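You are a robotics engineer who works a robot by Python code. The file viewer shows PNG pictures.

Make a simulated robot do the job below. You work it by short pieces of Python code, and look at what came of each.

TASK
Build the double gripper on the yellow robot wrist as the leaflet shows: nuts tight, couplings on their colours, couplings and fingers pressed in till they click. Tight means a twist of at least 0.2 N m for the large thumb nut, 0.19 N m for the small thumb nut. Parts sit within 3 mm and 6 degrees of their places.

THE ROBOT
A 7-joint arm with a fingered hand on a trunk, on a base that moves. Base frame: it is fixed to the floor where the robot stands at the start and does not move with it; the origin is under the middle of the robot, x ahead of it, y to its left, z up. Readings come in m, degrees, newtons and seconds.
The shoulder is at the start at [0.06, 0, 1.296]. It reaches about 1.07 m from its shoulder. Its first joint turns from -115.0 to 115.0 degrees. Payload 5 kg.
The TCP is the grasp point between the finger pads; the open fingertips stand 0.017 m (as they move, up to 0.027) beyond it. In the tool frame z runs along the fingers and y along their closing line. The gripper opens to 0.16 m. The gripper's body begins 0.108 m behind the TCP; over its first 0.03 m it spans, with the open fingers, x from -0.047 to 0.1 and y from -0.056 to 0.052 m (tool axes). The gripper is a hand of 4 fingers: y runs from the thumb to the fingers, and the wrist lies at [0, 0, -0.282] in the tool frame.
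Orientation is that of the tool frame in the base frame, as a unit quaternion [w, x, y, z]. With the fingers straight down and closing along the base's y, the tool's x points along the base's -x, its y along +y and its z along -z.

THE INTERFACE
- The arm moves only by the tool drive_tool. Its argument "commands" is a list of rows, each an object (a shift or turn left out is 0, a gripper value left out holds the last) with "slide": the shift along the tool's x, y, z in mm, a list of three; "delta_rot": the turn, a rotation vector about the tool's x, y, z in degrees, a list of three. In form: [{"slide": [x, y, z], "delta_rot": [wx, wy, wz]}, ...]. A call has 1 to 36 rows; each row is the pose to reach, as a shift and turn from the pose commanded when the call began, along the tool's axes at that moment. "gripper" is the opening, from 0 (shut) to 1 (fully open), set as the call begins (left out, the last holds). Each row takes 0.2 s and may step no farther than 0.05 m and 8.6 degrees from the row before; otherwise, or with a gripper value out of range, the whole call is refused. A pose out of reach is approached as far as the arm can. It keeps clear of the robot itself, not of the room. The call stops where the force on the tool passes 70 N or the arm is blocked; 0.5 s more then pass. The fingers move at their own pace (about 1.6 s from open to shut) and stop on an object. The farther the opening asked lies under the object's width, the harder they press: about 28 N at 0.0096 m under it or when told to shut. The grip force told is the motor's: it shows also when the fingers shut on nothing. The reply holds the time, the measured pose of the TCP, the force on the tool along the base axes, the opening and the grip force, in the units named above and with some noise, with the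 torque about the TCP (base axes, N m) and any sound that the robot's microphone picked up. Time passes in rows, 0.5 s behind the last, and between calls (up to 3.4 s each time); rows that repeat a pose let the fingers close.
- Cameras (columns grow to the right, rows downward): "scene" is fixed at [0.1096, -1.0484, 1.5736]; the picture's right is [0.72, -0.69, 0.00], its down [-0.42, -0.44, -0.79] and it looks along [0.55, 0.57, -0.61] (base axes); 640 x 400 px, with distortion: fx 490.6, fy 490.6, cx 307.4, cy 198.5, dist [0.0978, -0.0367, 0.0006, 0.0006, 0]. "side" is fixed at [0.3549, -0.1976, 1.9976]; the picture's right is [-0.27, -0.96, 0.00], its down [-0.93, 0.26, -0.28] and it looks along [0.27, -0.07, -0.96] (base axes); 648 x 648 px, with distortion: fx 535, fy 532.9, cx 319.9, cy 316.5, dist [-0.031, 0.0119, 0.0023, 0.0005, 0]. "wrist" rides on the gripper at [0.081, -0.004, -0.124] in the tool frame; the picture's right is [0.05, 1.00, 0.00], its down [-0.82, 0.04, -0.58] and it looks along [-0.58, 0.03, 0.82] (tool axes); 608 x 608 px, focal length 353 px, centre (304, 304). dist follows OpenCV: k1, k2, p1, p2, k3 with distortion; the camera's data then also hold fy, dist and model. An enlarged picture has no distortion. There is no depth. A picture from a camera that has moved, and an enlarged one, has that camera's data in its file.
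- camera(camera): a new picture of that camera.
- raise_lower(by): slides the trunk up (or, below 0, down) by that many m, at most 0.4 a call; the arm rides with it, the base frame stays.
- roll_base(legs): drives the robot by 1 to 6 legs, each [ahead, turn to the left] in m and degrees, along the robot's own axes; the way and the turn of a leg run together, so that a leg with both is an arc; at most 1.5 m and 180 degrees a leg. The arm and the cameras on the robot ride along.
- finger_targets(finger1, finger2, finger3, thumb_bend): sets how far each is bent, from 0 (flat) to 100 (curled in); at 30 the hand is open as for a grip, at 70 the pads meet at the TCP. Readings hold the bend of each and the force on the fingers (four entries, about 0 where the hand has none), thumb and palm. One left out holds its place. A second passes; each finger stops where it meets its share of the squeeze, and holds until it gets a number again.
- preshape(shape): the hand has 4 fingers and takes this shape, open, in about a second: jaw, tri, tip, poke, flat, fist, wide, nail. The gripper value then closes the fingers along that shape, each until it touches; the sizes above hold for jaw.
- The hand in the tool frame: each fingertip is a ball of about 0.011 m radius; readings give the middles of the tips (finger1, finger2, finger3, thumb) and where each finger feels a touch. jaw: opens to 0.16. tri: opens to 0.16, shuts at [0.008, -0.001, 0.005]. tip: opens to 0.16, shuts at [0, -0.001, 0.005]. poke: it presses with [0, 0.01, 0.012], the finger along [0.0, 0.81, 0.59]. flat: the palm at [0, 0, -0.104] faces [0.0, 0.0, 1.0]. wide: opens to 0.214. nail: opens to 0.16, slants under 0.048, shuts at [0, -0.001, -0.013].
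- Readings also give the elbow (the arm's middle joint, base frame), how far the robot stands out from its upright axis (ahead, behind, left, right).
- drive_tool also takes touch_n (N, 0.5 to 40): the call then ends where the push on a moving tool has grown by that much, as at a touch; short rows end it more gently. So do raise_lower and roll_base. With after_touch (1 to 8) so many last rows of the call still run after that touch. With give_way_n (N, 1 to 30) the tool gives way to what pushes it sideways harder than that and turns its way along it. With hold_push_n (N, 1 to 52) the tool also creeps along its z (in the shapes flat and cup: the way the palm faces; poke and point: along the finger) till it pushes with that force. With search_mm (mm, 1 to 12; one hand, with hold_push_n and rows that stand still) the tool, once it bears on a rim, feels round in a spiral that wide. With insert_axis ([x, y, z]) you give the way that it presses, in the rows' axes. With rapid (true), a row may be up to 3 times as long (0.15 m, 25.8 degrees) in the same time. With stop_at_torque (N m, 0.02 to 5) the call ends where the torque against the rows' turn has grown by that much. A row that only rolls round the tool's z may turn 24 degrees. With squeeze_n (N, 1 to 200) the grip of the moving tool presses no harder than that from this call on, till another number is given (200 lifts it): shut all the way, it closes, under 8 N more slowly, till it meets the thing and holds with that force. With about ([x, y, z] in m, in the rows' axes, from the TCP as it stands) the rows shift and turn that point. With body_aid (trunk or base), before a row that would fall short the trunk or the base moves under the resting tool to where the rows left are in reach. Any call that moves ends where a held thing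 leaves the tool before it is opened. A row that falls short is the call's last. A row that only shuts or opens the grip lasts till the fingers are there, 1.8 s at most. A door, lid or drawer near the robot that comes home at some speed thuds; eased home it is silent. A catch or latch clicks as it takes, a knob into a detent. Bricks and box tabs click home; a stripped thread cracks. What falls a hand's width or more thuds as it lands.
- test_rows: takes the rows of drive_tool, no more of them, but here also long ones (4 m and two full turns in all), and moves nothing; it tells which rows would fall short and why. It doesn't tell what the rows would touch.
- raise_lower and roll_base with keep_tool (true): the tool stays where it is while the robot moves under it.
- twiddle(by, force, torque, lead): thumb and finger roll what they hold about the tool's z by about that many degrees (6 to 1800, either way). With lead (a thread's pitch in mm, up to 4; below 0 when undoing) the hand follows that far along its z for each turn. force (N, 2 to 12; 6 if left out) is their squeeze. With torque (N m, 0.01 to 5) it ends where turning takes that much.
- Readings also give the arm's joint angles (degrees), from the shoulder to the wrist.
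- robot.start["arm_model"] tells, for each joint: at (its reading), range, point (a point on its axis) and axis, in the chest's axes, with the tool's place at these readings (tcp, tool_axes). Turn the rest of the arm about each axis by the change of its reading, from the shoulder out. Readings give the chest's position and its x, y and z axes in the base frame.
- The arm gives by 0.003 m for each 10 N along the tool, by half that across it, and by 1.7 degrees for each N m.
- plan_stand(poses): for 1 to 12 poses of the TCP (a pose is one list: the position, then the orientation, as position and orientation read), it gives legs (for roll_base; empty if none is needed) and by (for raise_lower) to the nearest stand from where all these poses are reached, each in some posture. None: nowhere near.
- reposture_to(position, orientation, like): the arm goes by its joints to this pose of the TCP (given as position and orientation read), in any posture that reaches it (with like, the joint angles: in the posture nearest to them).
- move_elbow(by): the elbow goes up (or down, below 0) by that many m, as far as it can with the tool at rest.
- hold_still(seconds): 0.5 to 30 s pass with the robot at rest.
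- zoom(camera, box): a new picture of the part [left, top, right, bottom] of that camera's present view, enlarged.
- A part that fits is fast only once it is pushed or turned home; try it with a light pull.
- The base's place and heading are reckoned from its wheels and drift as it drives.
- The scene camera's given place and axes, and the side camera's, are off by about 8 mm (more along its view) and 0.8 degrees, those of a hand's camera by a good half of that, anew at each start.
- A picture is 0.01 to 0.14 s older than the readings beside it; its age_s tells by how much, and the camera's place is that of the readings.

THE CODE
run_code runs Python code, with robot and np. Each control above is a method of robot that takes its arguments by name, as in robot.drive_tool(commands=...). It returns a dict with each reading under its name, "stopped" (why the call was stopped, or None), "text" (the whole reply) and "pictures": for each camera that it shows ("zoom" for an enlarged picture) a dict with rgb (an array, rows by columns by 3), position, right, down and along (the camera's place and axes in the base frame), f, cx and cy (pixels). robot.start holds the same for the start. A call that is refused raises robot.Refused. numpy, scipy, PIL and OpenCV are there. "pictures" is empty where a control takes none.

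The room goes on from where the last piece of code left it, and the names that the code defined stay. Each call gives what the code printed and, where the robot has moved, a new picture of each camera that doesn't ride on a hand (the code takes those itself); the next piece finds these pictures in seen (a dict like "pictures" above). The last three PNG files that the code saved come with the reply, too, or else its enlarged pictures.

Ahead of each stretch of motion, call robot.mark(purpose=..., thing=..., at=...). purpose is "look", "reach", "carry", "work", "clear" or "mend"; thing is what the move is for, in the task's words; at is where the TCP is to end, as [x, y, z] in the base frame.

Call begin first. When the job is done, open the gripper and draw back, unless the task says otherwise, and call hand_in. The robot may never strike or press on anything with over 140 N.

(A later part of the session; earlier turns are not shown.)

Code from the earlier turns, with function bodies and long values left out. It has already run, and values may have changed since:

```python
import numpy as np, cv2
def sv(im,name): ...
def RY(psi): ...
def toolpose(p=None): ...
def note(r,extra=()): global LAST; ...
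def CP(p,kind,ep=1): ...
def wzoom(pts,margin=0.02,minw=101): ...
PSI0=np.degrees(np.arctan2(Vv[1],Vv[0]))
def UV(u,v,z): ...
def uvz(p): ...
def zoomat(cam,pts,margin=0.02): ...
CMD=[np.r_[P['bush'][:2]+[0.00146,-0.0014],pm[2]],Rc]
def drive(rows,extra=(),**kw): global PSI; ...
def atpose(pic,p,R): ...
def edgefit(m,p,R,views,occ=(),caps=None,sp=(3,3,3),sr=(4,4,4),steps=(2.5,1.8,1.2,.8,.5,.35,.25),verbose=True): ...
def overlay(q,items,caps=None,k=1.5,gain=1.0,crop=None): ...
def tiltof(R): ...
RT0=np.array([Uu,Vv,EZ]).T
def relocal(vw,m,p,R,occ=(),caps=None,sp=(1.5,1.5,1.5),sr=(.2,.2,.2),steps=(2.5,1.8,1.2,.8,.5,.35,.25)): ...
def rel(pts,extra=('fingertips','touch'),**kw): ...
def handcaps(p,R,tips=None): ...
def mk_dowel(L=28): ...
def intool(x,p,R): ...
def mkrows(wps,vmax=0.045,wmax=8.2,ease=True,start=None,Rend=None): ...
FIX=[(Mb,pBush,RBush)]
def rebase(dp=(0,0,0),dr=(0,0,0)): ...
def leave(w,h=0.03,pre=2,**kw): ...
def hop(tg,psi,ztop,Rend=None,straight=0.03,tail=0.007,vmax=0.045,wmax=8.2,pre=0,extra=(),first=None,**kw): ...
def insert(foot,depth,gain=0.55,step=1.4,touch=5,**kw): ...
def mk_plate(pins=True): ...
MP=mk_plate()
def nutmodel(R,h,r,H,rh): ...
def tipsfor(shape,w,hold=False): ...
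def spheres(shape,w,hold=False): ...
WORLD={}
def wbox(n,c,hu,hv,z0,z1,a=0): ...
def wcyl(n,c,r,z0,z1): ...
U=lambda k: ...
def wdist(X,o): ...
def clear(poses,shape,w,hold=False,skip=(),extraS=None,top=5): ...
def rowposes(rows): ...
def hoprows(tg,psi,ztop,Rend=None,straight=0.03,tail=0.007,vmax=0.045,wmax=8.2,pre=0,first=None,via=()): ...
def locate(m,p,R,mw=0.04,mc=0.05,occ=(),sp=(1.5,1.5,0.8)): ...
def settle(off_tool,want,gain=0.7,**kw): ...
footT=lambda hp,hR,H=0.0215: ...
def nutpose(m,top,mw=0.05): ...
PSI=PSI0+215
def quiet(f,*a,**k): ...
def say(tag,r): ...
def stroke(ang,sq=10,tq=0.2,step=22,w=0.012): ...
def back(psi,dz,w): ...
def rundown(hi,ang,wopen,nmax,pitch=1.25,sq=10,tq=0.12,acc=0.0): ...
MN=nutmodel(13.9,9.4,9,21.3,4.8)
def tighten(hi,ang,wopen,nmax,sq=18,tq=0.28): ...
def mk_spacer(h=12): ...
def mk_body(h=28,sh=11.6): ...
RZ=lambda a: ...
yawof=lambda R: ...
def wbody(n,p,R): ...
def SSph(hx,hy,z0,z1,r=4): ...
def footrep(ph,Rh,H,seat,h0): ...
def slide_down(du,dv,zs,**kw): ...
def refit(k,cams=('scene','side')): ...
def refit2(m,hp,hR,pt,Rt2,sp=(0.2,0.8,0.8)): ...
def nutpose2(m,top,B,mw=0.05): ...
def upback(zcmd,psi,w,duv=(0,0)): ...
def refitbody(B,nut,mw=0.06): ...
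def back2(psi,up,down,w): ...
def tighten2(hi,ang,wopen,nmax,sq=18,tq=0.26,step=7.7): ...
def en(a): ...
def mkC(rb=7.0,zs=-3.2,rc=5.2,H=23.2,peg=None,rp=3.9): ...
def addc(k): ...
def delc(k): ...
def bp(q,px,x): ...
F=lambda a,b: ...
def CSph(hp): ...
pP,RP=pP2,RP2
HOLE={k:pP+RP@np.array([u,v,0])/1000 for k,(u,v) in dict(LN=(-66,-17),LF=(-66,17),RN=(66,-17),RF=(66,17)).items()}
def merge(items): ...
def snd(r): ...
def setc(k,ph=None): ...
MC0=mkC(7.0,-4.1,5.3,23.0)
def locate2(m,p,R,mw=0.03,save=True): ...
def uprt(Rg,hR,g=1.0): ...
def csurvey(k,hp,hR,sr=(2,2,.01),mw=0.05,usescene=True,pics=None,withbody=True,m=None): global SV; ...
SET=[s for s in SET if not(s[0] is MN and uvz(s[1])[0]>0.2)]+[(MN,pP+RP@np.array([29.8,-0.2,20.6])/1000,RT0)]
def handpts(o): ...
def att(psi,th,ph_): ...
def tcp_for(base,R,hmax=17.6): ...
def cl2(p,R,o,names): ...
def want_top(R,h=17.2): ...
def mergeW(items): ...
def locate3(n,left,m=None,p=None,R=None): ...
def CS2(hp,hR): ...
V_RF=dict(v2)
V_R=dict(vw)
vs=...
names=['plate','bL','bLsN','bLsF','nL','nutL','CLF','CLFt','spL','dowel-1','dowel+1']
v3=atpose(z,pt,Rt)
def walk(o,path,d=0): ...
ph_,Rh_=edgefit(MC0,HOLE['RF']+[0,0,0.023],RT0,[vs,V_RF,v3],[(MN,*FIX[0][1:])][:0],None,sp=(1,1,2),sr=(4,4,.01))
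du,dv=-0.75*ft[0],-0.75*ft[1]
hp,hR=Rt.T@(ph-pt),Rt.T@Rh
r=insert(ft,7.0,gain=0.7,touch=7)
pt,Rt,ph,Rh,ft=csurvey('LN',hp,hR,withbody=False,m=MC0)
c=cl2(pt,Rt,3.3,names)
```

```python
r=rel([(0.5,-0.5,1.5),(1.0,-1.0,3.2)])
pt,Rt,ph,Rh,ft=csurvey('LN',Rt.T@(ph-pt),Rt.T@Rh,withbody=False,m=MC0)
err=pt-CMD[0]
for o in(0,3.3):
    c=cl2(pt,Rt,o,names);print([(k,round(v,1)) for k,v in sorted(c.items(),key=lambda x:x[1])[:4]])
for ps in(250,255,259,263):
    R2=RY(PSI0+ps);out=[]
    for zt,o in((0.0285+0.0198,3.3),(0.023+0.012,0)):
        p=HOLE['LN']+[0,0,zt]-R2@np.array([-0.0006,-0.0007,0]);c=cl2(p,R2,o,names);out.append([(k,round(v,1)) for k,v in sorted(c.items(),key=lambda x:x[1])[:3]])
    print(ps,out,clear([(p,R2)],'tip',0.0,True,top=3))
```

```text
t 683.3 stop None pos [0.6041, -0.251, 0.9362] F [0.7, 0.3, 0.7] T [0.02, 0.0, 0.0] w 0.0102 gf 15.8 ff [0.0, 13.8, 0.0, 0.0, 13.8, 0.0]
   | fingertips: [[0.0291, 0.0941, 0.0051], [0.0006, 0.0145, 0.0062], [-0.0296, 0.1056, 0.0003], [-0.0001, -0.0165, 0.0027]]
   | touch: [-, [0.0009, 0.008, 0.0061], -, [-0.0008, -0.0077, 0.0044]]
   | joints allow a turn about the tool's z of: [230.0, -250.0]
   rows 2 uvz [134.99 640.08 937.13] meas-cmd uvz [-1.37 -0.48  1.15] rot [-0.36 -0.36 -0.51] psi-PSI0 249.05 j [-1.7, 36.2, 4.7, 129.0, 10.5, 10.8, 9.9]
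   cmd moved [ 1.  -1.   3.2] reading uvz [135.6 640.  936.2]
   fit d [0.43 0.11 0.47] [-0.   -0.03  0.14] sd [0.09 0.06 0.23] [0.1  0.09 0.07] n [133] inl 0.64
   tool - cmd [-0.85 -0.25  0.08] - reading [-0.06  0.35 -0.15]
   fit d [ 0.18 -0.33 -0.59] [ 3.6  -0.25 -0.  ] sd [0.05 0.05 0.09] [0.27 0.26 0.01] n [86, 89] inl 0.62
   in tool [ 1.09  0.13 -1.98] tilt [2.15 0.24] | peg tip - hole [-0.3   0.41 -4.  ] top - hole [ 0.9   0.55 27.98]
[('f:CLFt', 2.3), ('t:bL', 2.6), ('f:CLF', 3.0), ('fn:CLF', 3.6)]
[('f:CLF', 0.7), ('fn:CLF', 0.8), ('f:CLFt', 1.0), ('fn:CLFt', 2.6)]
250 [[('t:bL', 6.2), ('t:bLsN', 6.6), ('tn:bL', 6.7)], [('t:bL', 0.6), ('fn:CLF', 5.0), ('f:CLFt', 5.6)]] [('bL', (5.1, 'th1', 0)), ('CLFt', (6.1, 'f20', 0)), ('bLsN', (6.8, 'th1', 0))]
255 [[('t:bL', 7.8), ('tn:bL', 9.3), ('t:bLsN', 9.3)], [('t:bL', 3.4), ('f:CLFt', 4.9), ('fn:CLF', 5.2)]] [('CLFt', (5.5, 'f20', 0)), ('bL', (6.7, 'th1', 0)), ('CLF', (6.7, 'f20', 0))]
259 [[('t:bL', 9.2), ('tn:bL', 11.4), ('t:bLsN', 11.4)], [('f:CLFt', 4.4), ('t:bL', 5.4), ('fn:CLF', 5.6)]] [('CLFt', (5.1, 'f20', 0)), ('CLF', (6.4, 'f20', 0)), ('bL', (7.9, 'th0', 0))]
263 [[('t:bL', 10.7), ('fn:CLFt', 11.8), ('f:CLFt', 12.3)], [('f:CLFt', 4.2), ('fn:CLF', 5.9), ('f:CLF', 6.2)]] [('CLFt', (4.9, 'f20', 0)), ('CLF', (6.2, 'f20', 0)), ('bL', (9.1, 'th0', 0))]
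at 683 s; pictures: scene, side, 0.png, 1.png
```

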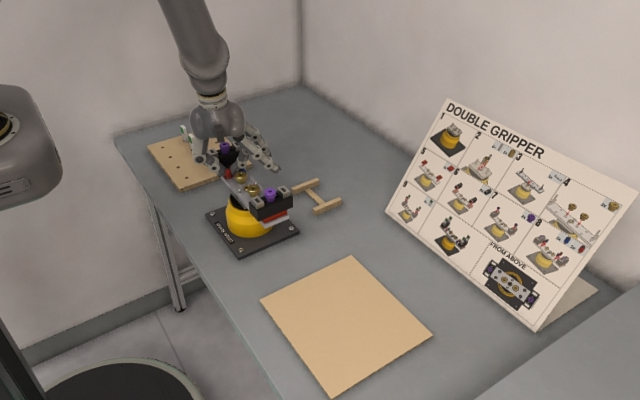

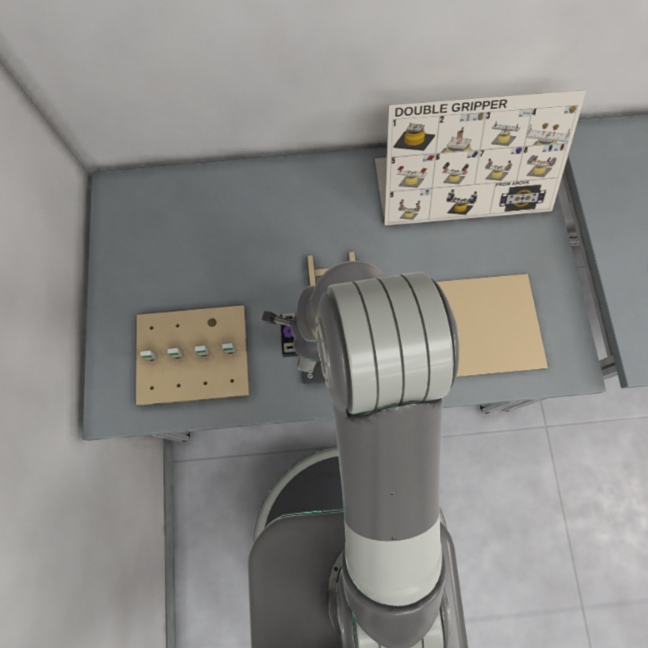

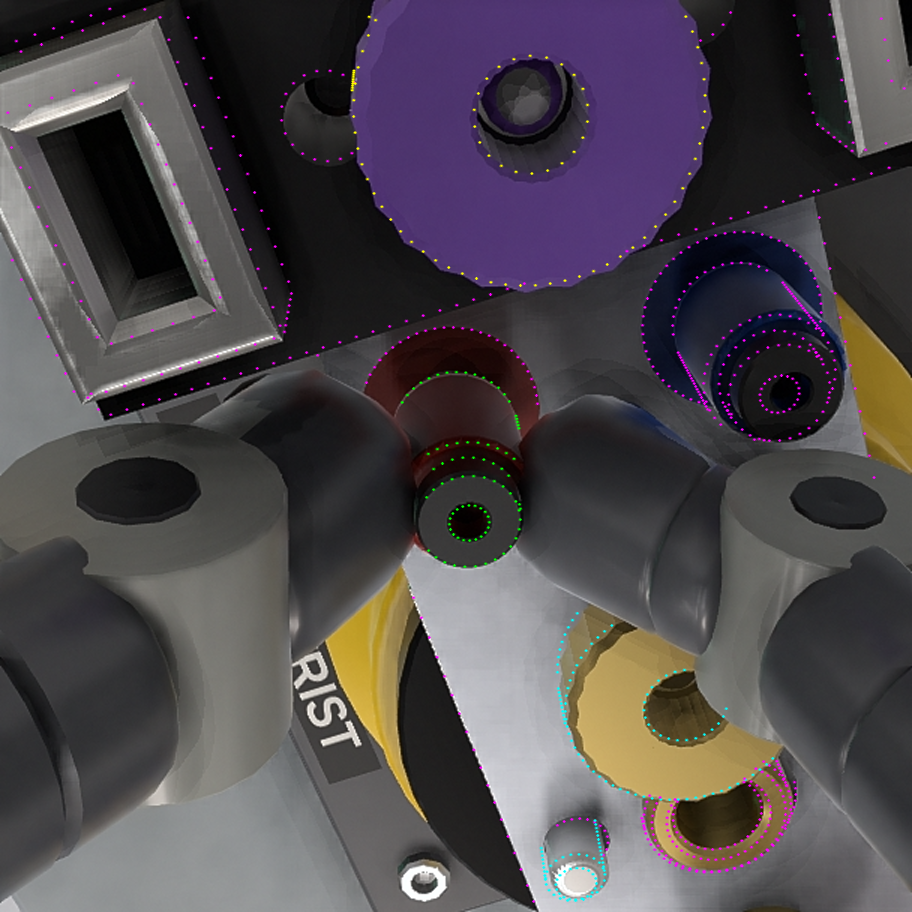

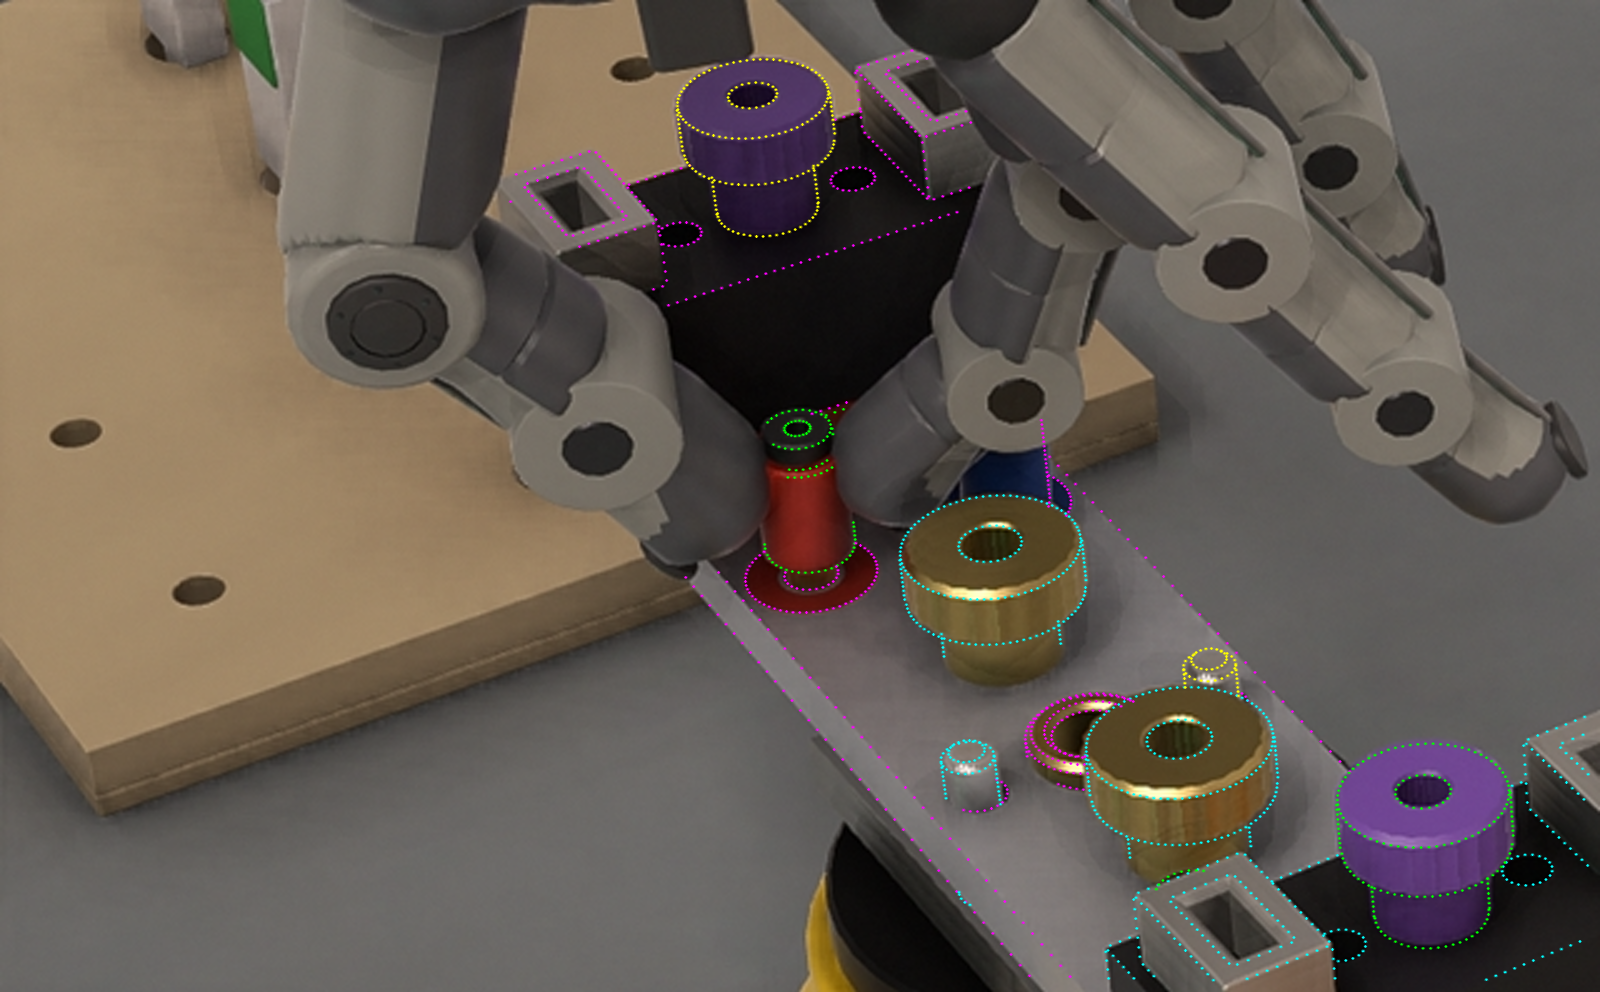

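```python
R2=RY(PSI0+259);p2=HOLE['LN']+[0,0,0.0283+0.0198]-R2@np.array([-0.0006,-0.0007,0])-UV(-0.7,-0.5,0.3)/1000
c0=CMD[0].copy()
rows=mkrows([(c0+[0,0,0.012],PSI),(p2,PSI0+259)],0.006,3.0,True,start=tuple(CMD),Rend=R2)
cc=uvz(HOLE['LN'])*1000;wcyl('cN',cc,7,910,cc[2]+24);wcyl('cNt',cc,5.2,910,cc[2]+28)
mins={}
for p,R in rowposes(rows):
    for k,v in cl2(p+err,R,3.3,names+['cN','cNt']).items(): mins[k]=min(mins.get(k,99),v)
print(len(rows),[(k,round(v,1)) for k,v in sorted(mins.items(),key=lambda x:x[1])[:6]])
WORLD.pop('cN');WORLD.pop('cNt')
if min(mins.values())>-0.3:
    robot.mark(purpose='work',thing='red coupling',at=[float(x) for x in p2])
    r=drive([dict(slide=[0,0,0])]*2+rows,('fingertips',),gripper=0.0188/0.16)
    pt,Rt=toolpose()
    pt,Rt,ph,Rh,ft=csurvey('LN',Rt.T@(HOLE['LN']+[0,0,0.0283]-CMD[0]),Rt.T@RT0,withbody=False,m=MC0)
```

```text
7 [('fn:CLF', 0.6), ('t:cN', 0.6), ('f:CLF', 0.7), ('f:CLFt', 0.8), ('f:cN', 1.5), ('fn:CLFt', 2.4)]
t 686.2 stop None pos [0.6062, -0.2488, 0.9582] F [-0.8, -0.5, -0.6] T [-0.02, -0.01, -0.02] w 0.0184 gf 0.1 ff [0.0, 0.1, 0.0, 0.1, 0.0, 0.0]
   | fingertips: [[0.0306, 0.1228, -0.0128], [-0.0004, 0.0205, 0.0075], [-0.0307, 0.1252, -0.0151], [-0.0007, -0.0223, 0.0041]]
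   | joints allow a turn about the tool's z of: [240.0, -230.0]
   rows 9 uvz [134.14 640.91 957.89] meas-cmd uvz [ 0.06 -0.49 -0.09] rot [-0.15 -0.18 -0.31] psi-PSI0 258.69 j [-13.3, 34.6, -4.1, 124.4, -0.1, 24.7, 8.5]
   fit d [-0.1   0.57  1.07] [-0.01 -0.03  0.01] sd [0.13 0.07 0.22] [0.1  0.09 0.07] n [137] inl 0.55
   tool - cmd [-0.41 -0.45 -0.53] - reading [ 0.65 -0.68 -0.76]
   fit d [1.23 0.82 0.45] [-0.87  2.41 -0.  ] sd [0.05 0.04 0.08] [0.19 0.28 0.01] n [167, 169] inl 0.62
   in tool [-1.   -0.25 19.05] tilt [2.44 0.86] | peg tip - hole [-0.54 -0.11 -3.74] top - hole [ 0.82  0.37 28.22]
at 686 s; pictures: scene, side, 0.png, 1.png
```

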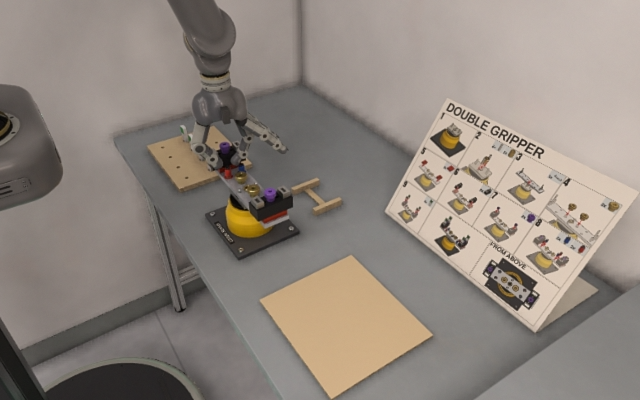

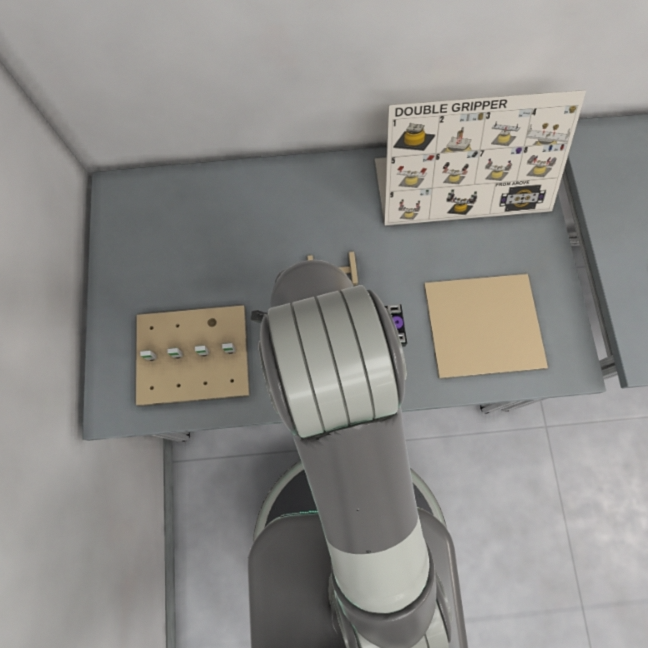

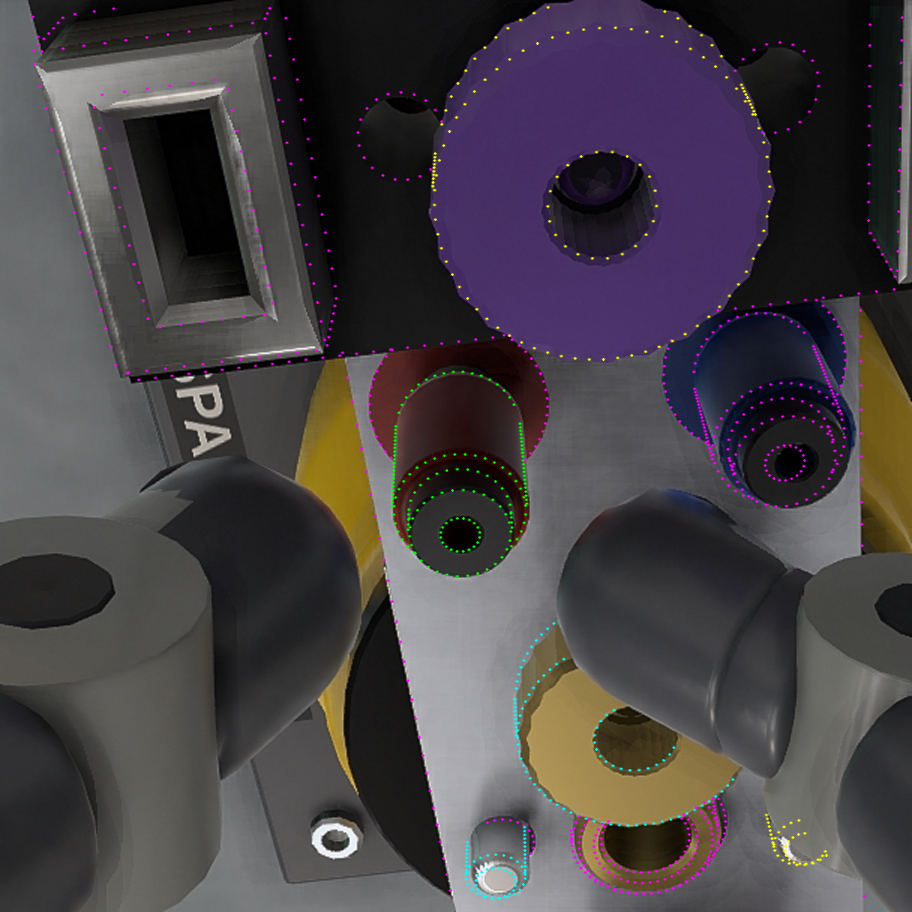

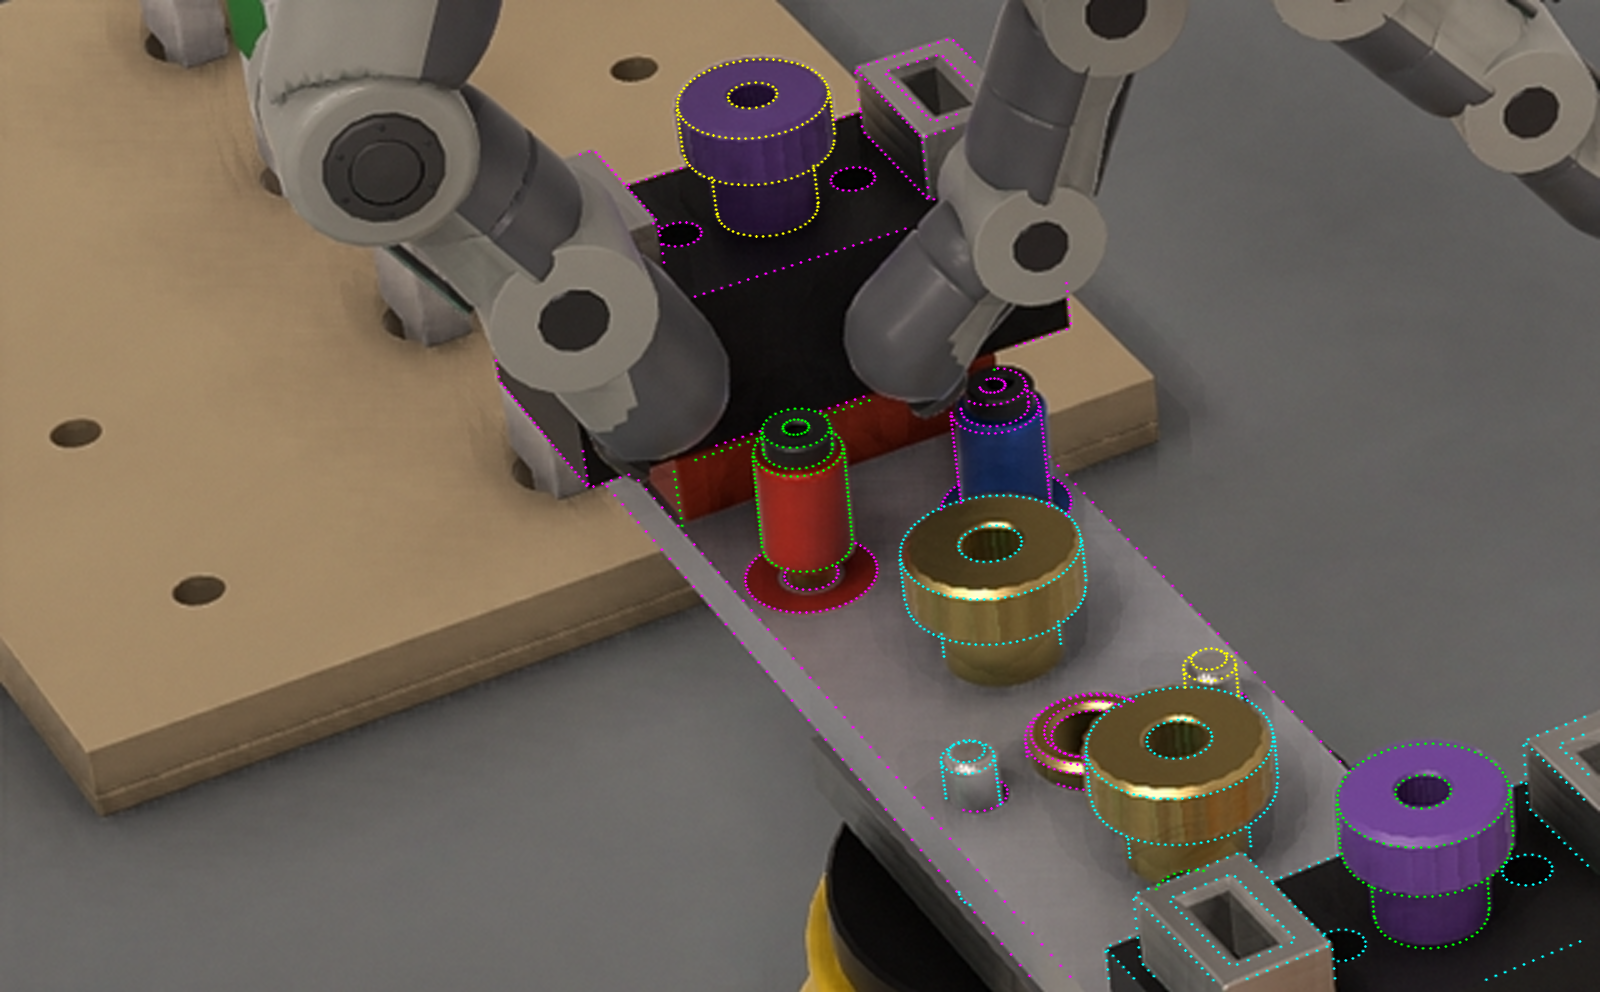

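```python
robot.mark(purpose='work',thing='red coupling',at=[float(x) for x in CMD[0]-[0,0,0.016]])
r=rel([(0,0,0.5)]+[(0,0,-z) for z in (1,3.5,6,8,10,12,13.5,15,16)],touch_n=18,gripper=0,squeeze_n=27)
print(snd(r))
```

```text
t 689.3 stop stopped in row 10: the force on the tool changed by as much as was asked; the commanded pose now lies on the row's line, as far along as the tool got pos [0.6079, -0.2484, 0.9488] F [0.3, -0.1, -0.5] T [-0.03, 0.01, -0.03] w 0.0001 gf 26.9 ff [0.0, 0.0, 0.1, 0.0, 0.0, 0.0]
   | fingertips: [[0.0299, 0.1034, 0.0023], [-0.0005, 0.0059, 0.0062], [-0.0305, 0.0956, 0.004], [0.0005, -0.0094, 0.0029]]
   | joints allow a turn about the tool's z of: [230.0, -230.0]
   | heard: snap
   | stopped in row 10: the force on the tool changed by as much as was asked; the commanded pose now lies on the row's line, as far along as the tool got
   rows 10 uvz [132.61 641.45 948.14] meas-cmd uvz [-1.46  0.05  0.  ] rot [ 0.12 -0.11 -0.45] psi-PSI0 258.55 j [-13.1, 35.8, -4.0, 124.1, 0.4, 23.3, 8.8]
   cmd moved [ 0.   -0.   -9.84] reading uvz [132.3 643.2 948.8]
['heard: snap']
at 689 s; pictures: scene, side
```

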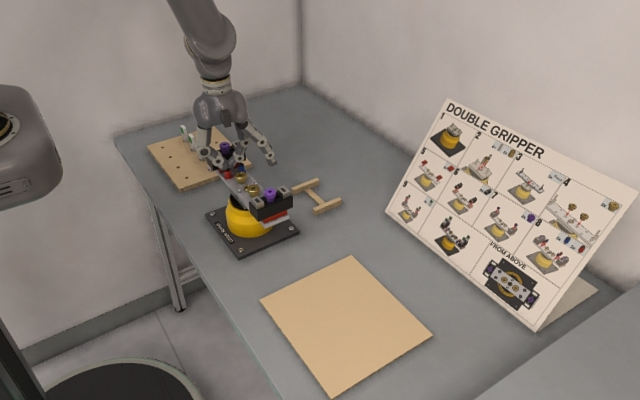

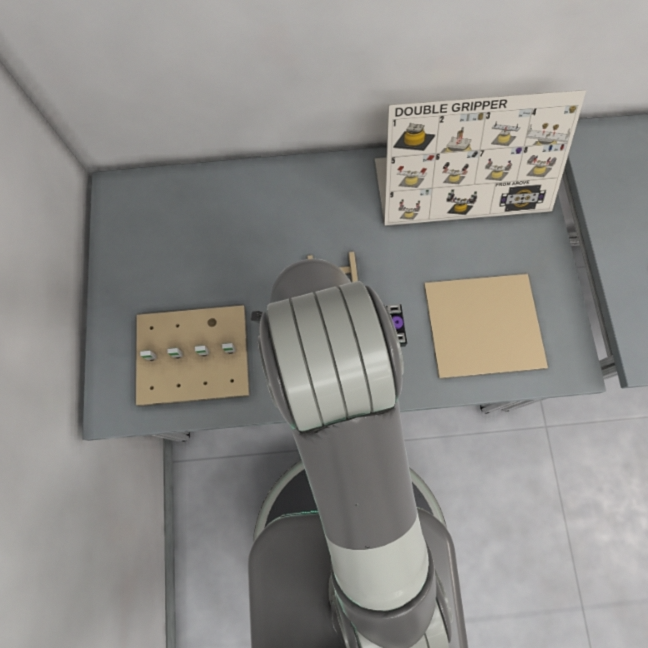

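```python
setc('LN')
zc=zoomat('scene',[HOLE['LN']+[0,0,0.014]],0.035);vc=CP(zc,'scene');pt,Rt=toolpose();caps=handcaps(pt,Rt)
sv(overlay(vc,[(MP,pP,RP)]+SET+FIX,caps,k=2.5),'1.png')
namesR=['plate','bR','bRsN','bRsF','nR','nutR','CRN','CRNt','spR','dowel-1','dowel+1']
for ps in(262,266,270,274,278):
    R2=RY(PSI0+ps);p=HOLE['RF']+[0,0,0.023+0.013]-R2@np.array([-0.0006,-0.0007,0]);c=cl2(p,R2,0,namesR)
    print(ps,[(k,round(v,1)) for k,v in sorted(c.items(),key=lambda x:x[1])[:3]],clear([(p,R2)],'tip',0.0,True,skip=('CRF','CRFt'),top=3))
R2=RY(PSI0+272);p2=HOLE['RF']+UV(0.2,1.3,23.7+19.5)/1000-R2@np.array([-0.0006,-0.0007,0])-UV(0.3,-1.3,-0.8)/1000
rows=hoprows(p2,PSI0+272,0.99,Rend=R2,straight=0.015,tail=0.005)
print(len(rows),clear(rowposes(rows),'tip',0.0,True,skip=('CLN','CLNt'),top=6))
```

```text
262 [('tn:CRNt', 1.3), ('tn:CRN', 3.3), ('t:CRNt', 4.3)] [('CRNt', (5.0, 'th0', 0)), ('CRN', (5.5, 'th0', 0)), ('bR', (9.0, 'f20', 0))]
266 [('tn:CRNt', 1.5), ('tn:CRN', 3.4), ('t:CRNt', 4.1)] [('CRNt', (4.9, 'th0', 0)), ('CRN', (5.4, 'th0', 0)), ('bR', (10.5, 'th0', 0))]
270 [('tn:CRNt', 1.5), ('tn:CRN', 3.4), ('t:CRNt', 4.2)] [('CRNt', (4.9, 'th0', 0)), ('CRN', (5.4, 'th0', 0)), ('bR', (9.7, 'th0', 0))]
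274 [('tn:CRNt', 1.7), ('tn:CRN', 3.4), ('t:CRNt', 4.1)] [('CRNt', (5.0, 'th0', 0)), ('CRN', (5.5, 'th0', 0)), ('bR', (8.9, 'th0', 0))]
278 [('tn:CRNt', 1.1), ('tn:CRN', 3.2), ('t:CRNt', 4.3)] [('CRNt', (5.2, 'th0', 0)), ('CRN', (5.7, 'th0', 0)), ('bR', (7.9, 'th0', 0))]
11 [('CRFt', (2.5, 'th0', 33)), ('CRF', (5.8, 'nail3', 33)), ('CLFt', (6.7, 'f20', 0)), ('CLF', (8.2, 'f20', 0)), ('bL', (8.9, 'th0', 0)), ('nutL', (9.3, 'f20', 0))]
at 689 s; pictures: 1.png
```

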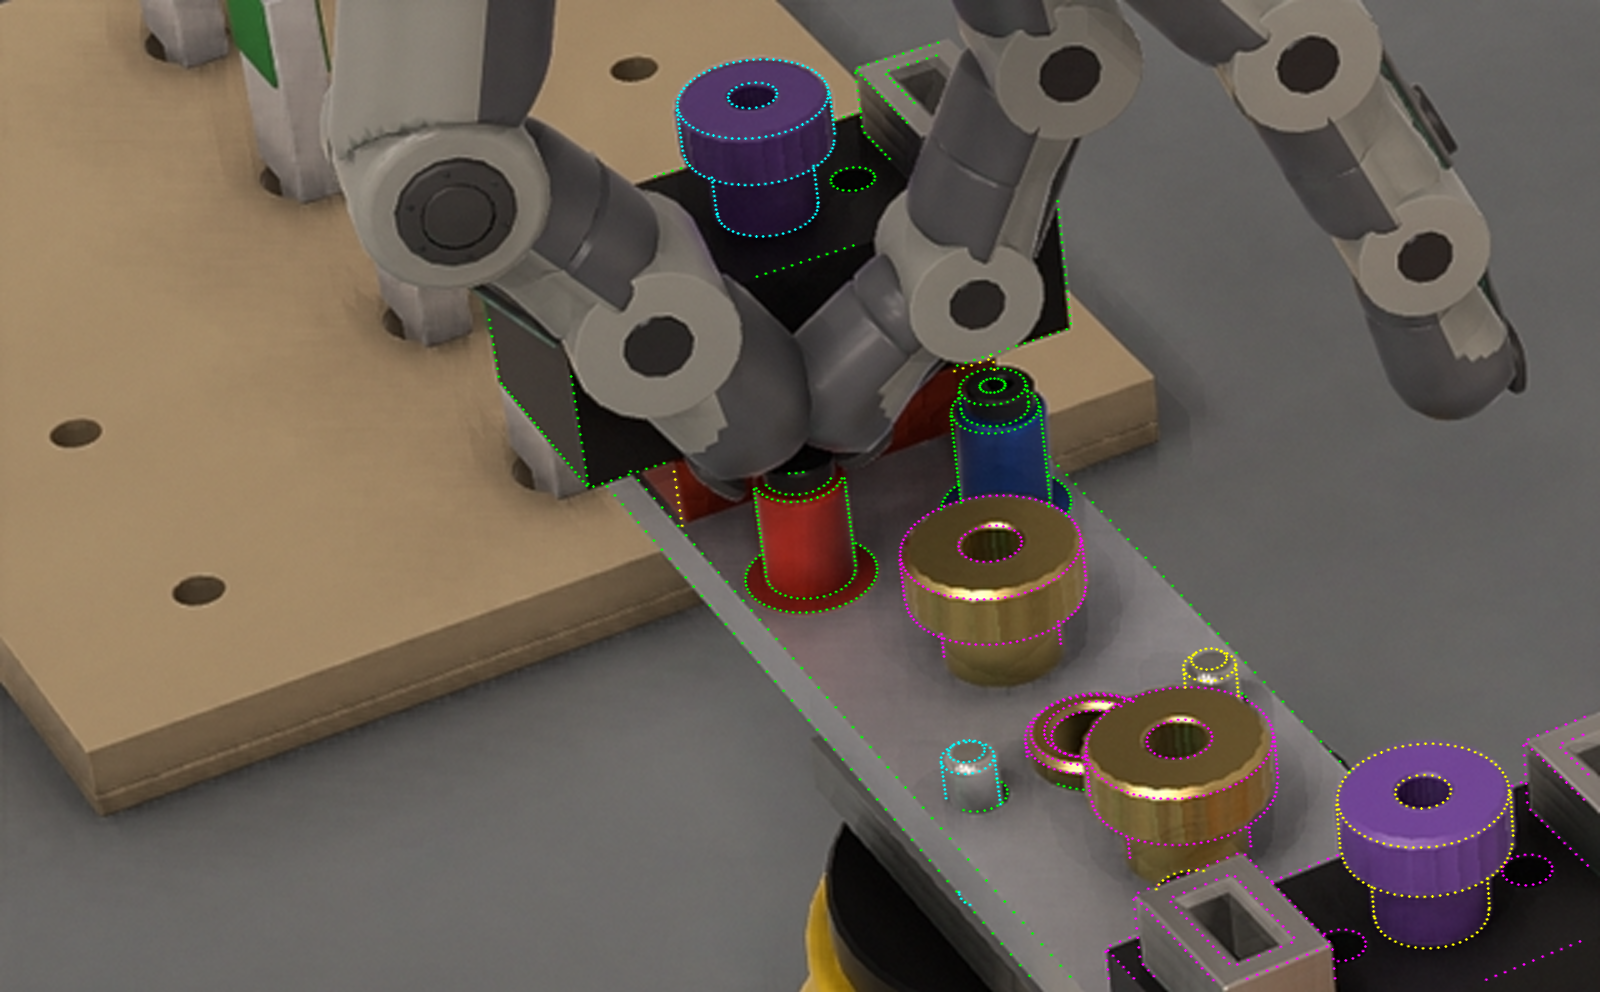

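```python
p2=p2+[0,0,0.002]
rows=hoprows(p2,PSI0+272,0.99,Rend=R2,straight=0.015,tail=0.005)
robot.mark(purpose='mend',thing='red coupling',at=[float(x) for x in p2-[0,0,0.012]])
r=drive(rows,('fingertips',))
z=wzoom([HOLE['RF']+[0,0,0.014]],0.05);pt,Rt=toolpose(z);pt=0.5*(CMD[0]+np.array(LAST['position'])+[0,0,0.0008]);vw=atpose(z,pt,Rt);caps=handcaps(pt,Rt)
vw,f,D=relocal(vw,MP,pP,RP,SET+FIX,caps,sp=(2,2,1.0),sr=(.1,.1,.15),steps=(4,3,2.5,1.8,1.2,.8,.5,.35));pt=f(pt);Rt=D@Rt
print('tool-cmd',(uvz(pt-CMD[0])*1000).round(2),'cap in tool',(Rt.T@(HOLE['RF']+UV(0.2,1.3,23.7)/1000-pt)*1000).round(2),'axis in tool',(Rt.T@(HOLE['RF']+UV(0,0,23)/1000-pt)*1000).round(2))
sv(overlay(vw,[(MP,pP,RP)]+SET+FIX,handcaps(pt,Rt)),'0.png')
```

```text
t 691.5 stop None pos [0.6134, -0.3842, 0.9588] F [0.4, 0.2, -0.1] T [-0.03, 0.04, -0.03] w 0.0001 gf 26.5 ff [0.0, 0.0, 0.1, 0.0, 0.1, 0.0]
   | fingertips: [[0.0299, 0.1034, 0.0023], [-0.0005, 0.0059, 0.0062], [-0.0305, 0.0956, 0.004], [0.0005, -0.0094, 0.0029]]
   | joints allow a turn about the tool's z of: [260.0, -200.0]
   rows 10 uvz [264.9  672.74 957.73] meas-cmd uvz [-0.4  -3.86  1.51] rot [-0.28 -0.39 -0.4 ] psi-PSI0 271.6 j [6.3, 36.9, -1.1, 118.6, -6.5, 28.6, -17.5]
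   fit d [ 0.46  1.72 -0.75] [-0.    0.    0.08] sd [0.11 0.09 0.25] [0.1  0.1  0.08] n [124] inl 0.83
tool-cmd [-0.71 -3.3   2.44] cap in tool [-1.5   1.41 24.74] axis in tool [-1.26  0.12 25.44]
at 691 s; pictures: scene, side, 0.png
```

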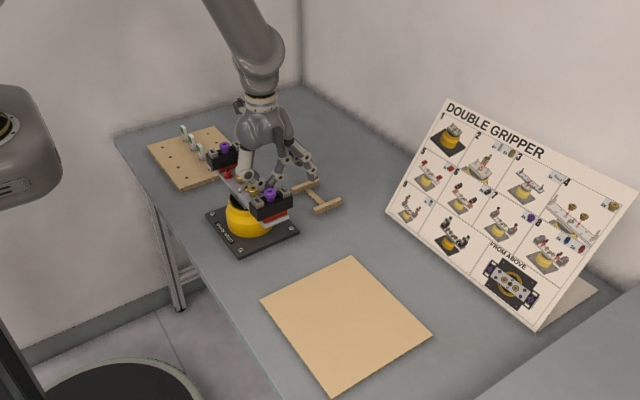

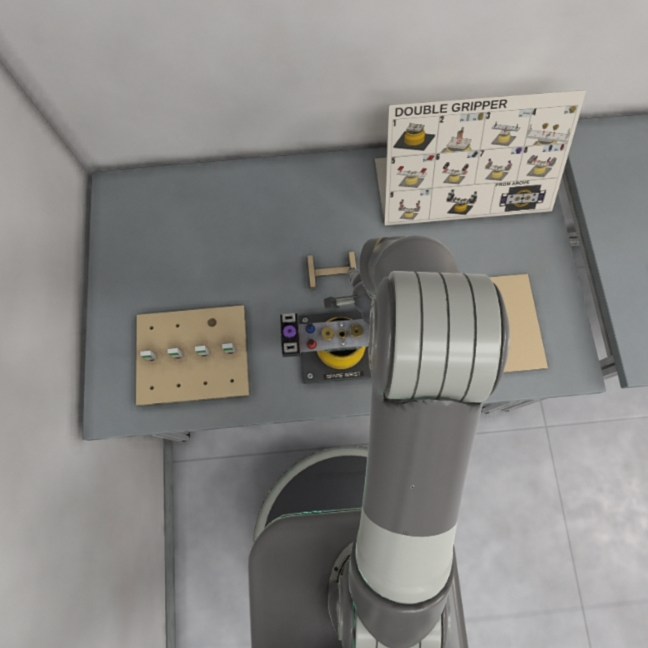

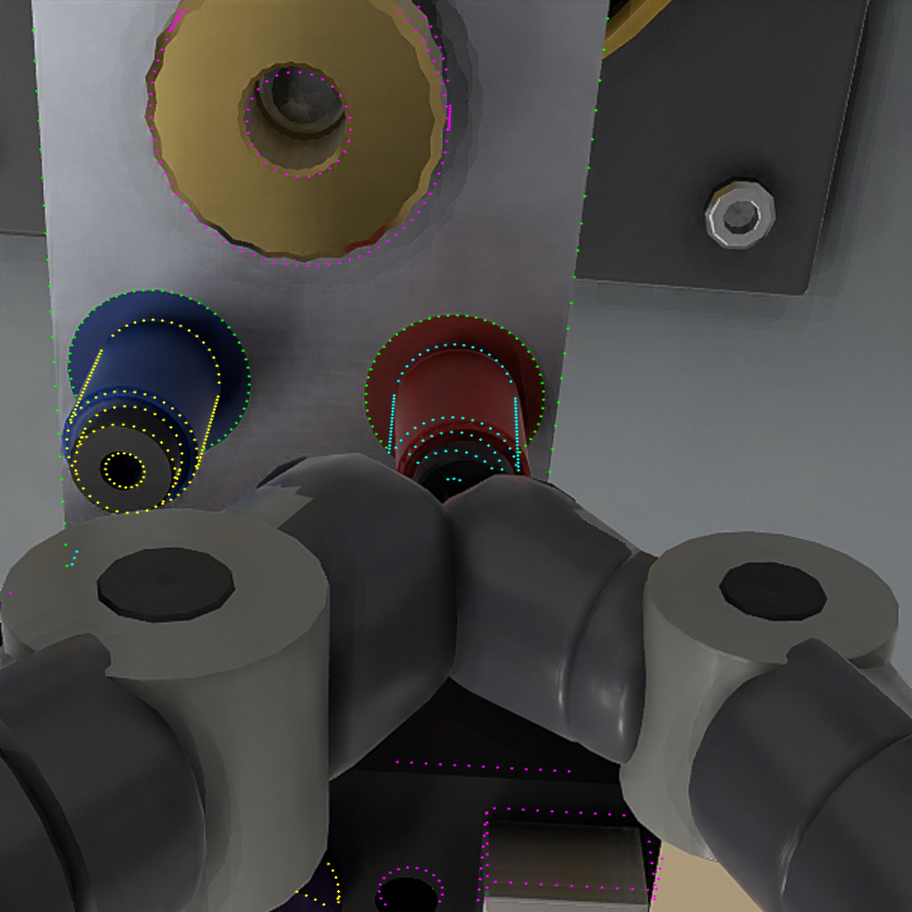

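```python
robot.mark(purpose='work',thing='red coupling',at=[float(x) for x in CMD[0]-[0,0,0.012]])
r=rel([(0.3,0.1,-3)]+[(0.6,0.2,-z) for z in (6,8.5,10.5,12.5,14,15.5,17)],touch_n=17)
print(snd(r))
z=wzoom([HOLE['RF']+[0,0,0.014]],0.05);pt,Rt=toolpose(z);pt=np.array(LAST['position'])+[0,0,0.0008];vw=atpose(z,pt,Rt);caps=handcaps(pt,Rt)
vw,f,D=relocal(vw,MP,pP,RP,SET+FIX,caps,sp=(2,2,1.0),sr=(.1,.1,.15),steps=(4,3,2.5,1.8,1.2,.8,.5,.35));pt=f(pt);Rt=D@Rt
print('tool-cmd',(uvz(pt-CMD[0])*1000).round(2),'axis in tool',(Rt.T@(HOLE['RF']+UV(0,0,23)/1000-pt)*1000).round(2))
sv(overlay(vw,[(MP,pP,RP)]+SET+FIX,handcaps(pt,Rt)),'0.png')
```

```text
t 693.6 stop stopped in row 8: the force on the tool changed by as much as was asked; the commanded pose now lies on the row's line, as far along as the tool got pos [0.6165, -0.3852, 0.9506] F [1.1, 0.2, 2.8] T [-0.03, -0.04, -0.02] w 0.0001 gf 27.1 ff [0.0, 0.0, 0.0, 0.0, 0.0, 0.1]
   | fingertips: [[0.0299, 0.1034, 0.0023], [0.0002, 0.0063, 0.0051], [-0.0305, 0.0956, 0.004], [0.0005, -0.0094, 0.0029]]
   | joints allow a turn about the tool's z of: [260.0, -200.0]
   | stopped in row 8: the force on the tool changed by as much as was asked; the commanded pose now lies on the row's line, as far along as the tool got
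   rows 8 uvz [263.69 676.73 950.86] meas-cmd uvz [-2.12 -0.05 -0.21] rot [ 0.31 -0.44 -0.26] psi-PSI0 271.74 j [6.4, 38.0, -0.9, 118.3, -6.0, 27.0, -17.1]
   cmd moved [ 0.52  0.17 -5.16] reading uvz [265.2 676.8 950.6]
[]
   fit d [ 0.76 -0.31  0.08] [-0.01 -0.01  0.13] sd [0.11 0.09 0.24] [0.1  0.1  0.09] n [122] inl 0.81
tool-cmd [-1.32  0.24  0.25] axis in tool [-1.29 -3.82 18.08]
at 694 s; pictures: scene, side, 0.png
```

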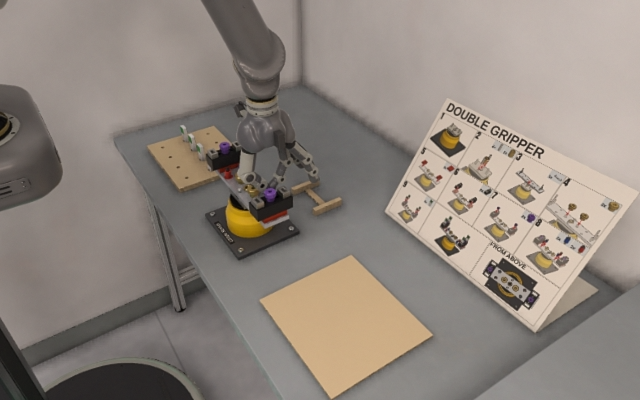

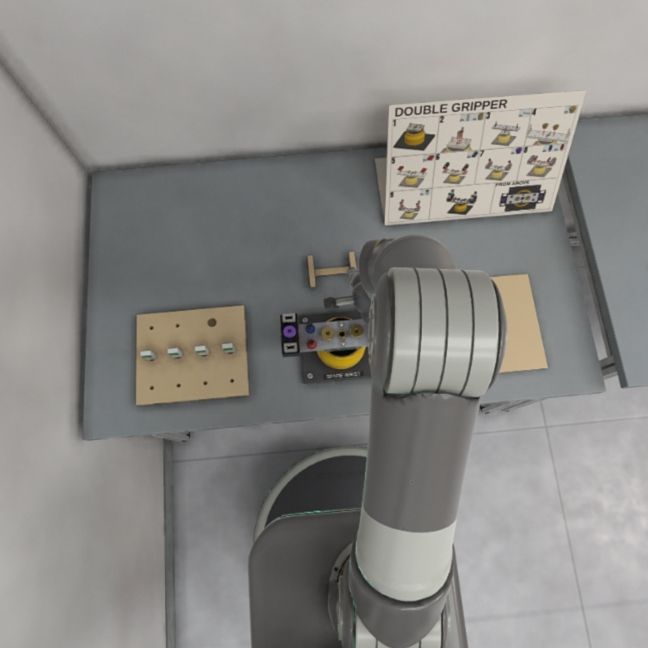

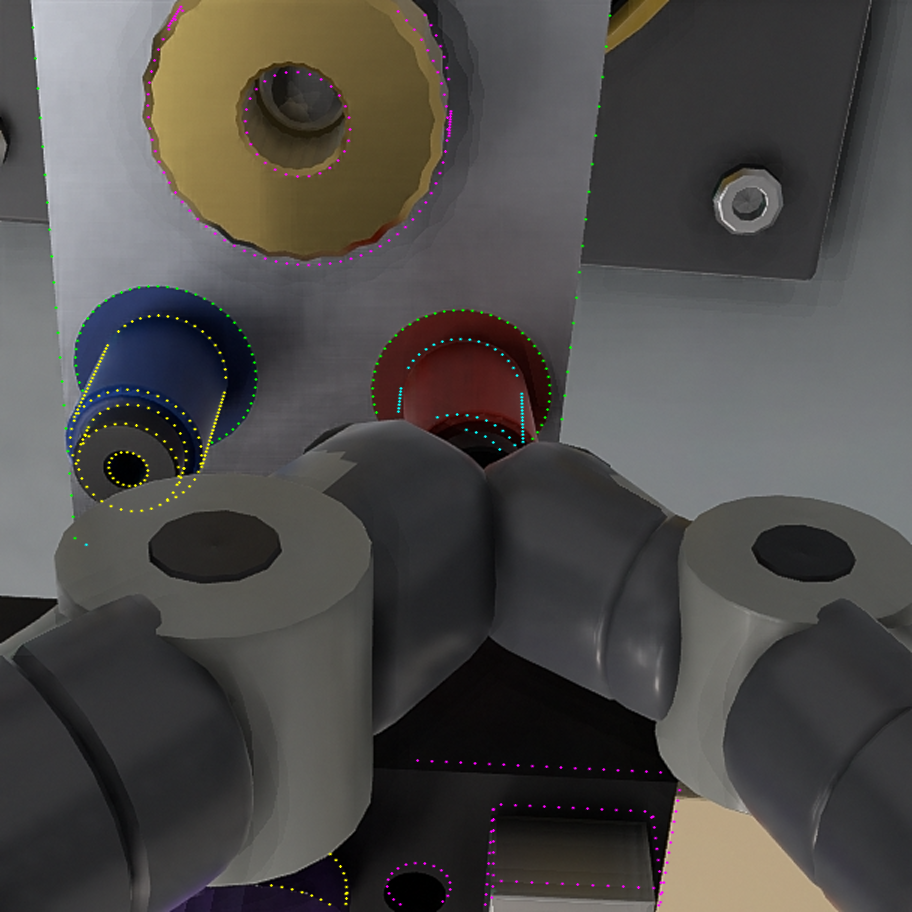

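```python
V_now=dict(vw)
v3c=dict(v3);v3c['rgb']=np.ascontiguousarray(v3['rgb'][:,:440])
v3c={k:v for k,v in v3c.items() if k in('rgb','position','right','down','along','f','cx','cy')}
print(v3.keys())
def cleanv(v): return {k:x for k,x in v.items() if k in('rgb','position','right','down','along','f','cx','cy')}
v3d=dict(v3)
v3r,_,_=relocal(cleanv(v3),MP,pP,RP,SET+FIX,None,sp=(1,1,1.0),sr=(.1,.1,.15),steps=(1.2,.8,.5,.35))
v3c=cleanv(v3r);v3c['rgb']=np.ascontiguousarray(v3['rgb'][:,:440])
for k in('RN','RF'):
  for vv,nm in(([vs,V_RF if k=='RF' else V_R,v3c],'all'),([vs,v3c],'side+low'),([V_RF if k=='RF' else V_R,v3c],'wrist+low')):
    ph_,Rh_=quiet(edgefit,MC0,HOLE[k]+UV(0,1.2*(k=='RF'),23.5)/1000,RT0,vv,(),None,sp=(1,1,2),sr=(4,4,.01));print(k,nm,(uvz(ph_-HOLE[k])*1000).round(2),tiltof(Rh_),'base',(uvz(ph_-Rh_[:,2]*.023-HOLE[k])*1000).round(2))
    if nm=='all' and k=='RF': best=(MC0,ph_,Rh_)
im=overlay(v3r,[(MP,pP,RP),best],None,k=3);sv(im[400:1250,800:1500],'0.png')
sv(cv2.resize(cv2.convertScaleAbs(v3['rgb'],alpha=2.2),None,fx=3,fy=3,interpolation=cv2.INTER_CUBIC)[400:1350,250:1500],'1.png')
```

```text
dict_keys(['position', 'right', 'down', 'along', 'f', 'cx', 'cy', 'age_s', 'rgb', 'fl', 'flid'])
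   fit d [0.06 0.17 0.06] [-0.01 -0.02  0.03] sd [0.39 0.11 0.37] [0.09 0.1  0.09] n [124] inl 0.71
RN all [ 0.08 -0.68 23.06] [ 0.33 -1.56] base [-0.05 -0.06  0.07]
RN side+low [ 0.03 -0.7  23.01] [-0.03 -1.87] base [0.04 0.05 0.02]
RN wrist+low [ 0.13 -0.67 23.07] [ 0.69 -1.99] base [-0.14  0.13  0.09]
RF all [ 0.12  1.23 24.43] [0.8 3. ] base [-0.2   0.02  1.46]
RF side+low [ 0.14  1.19 24.38] [1.24 2.88] base [-0.36  0.03  1.41]
RF wrist+low [-0.09  1.26 24.62] [0.53 3.1 ] base [-0.3   0.02  1.66]
at 694 s; pictures: 0.png, 1.png
```

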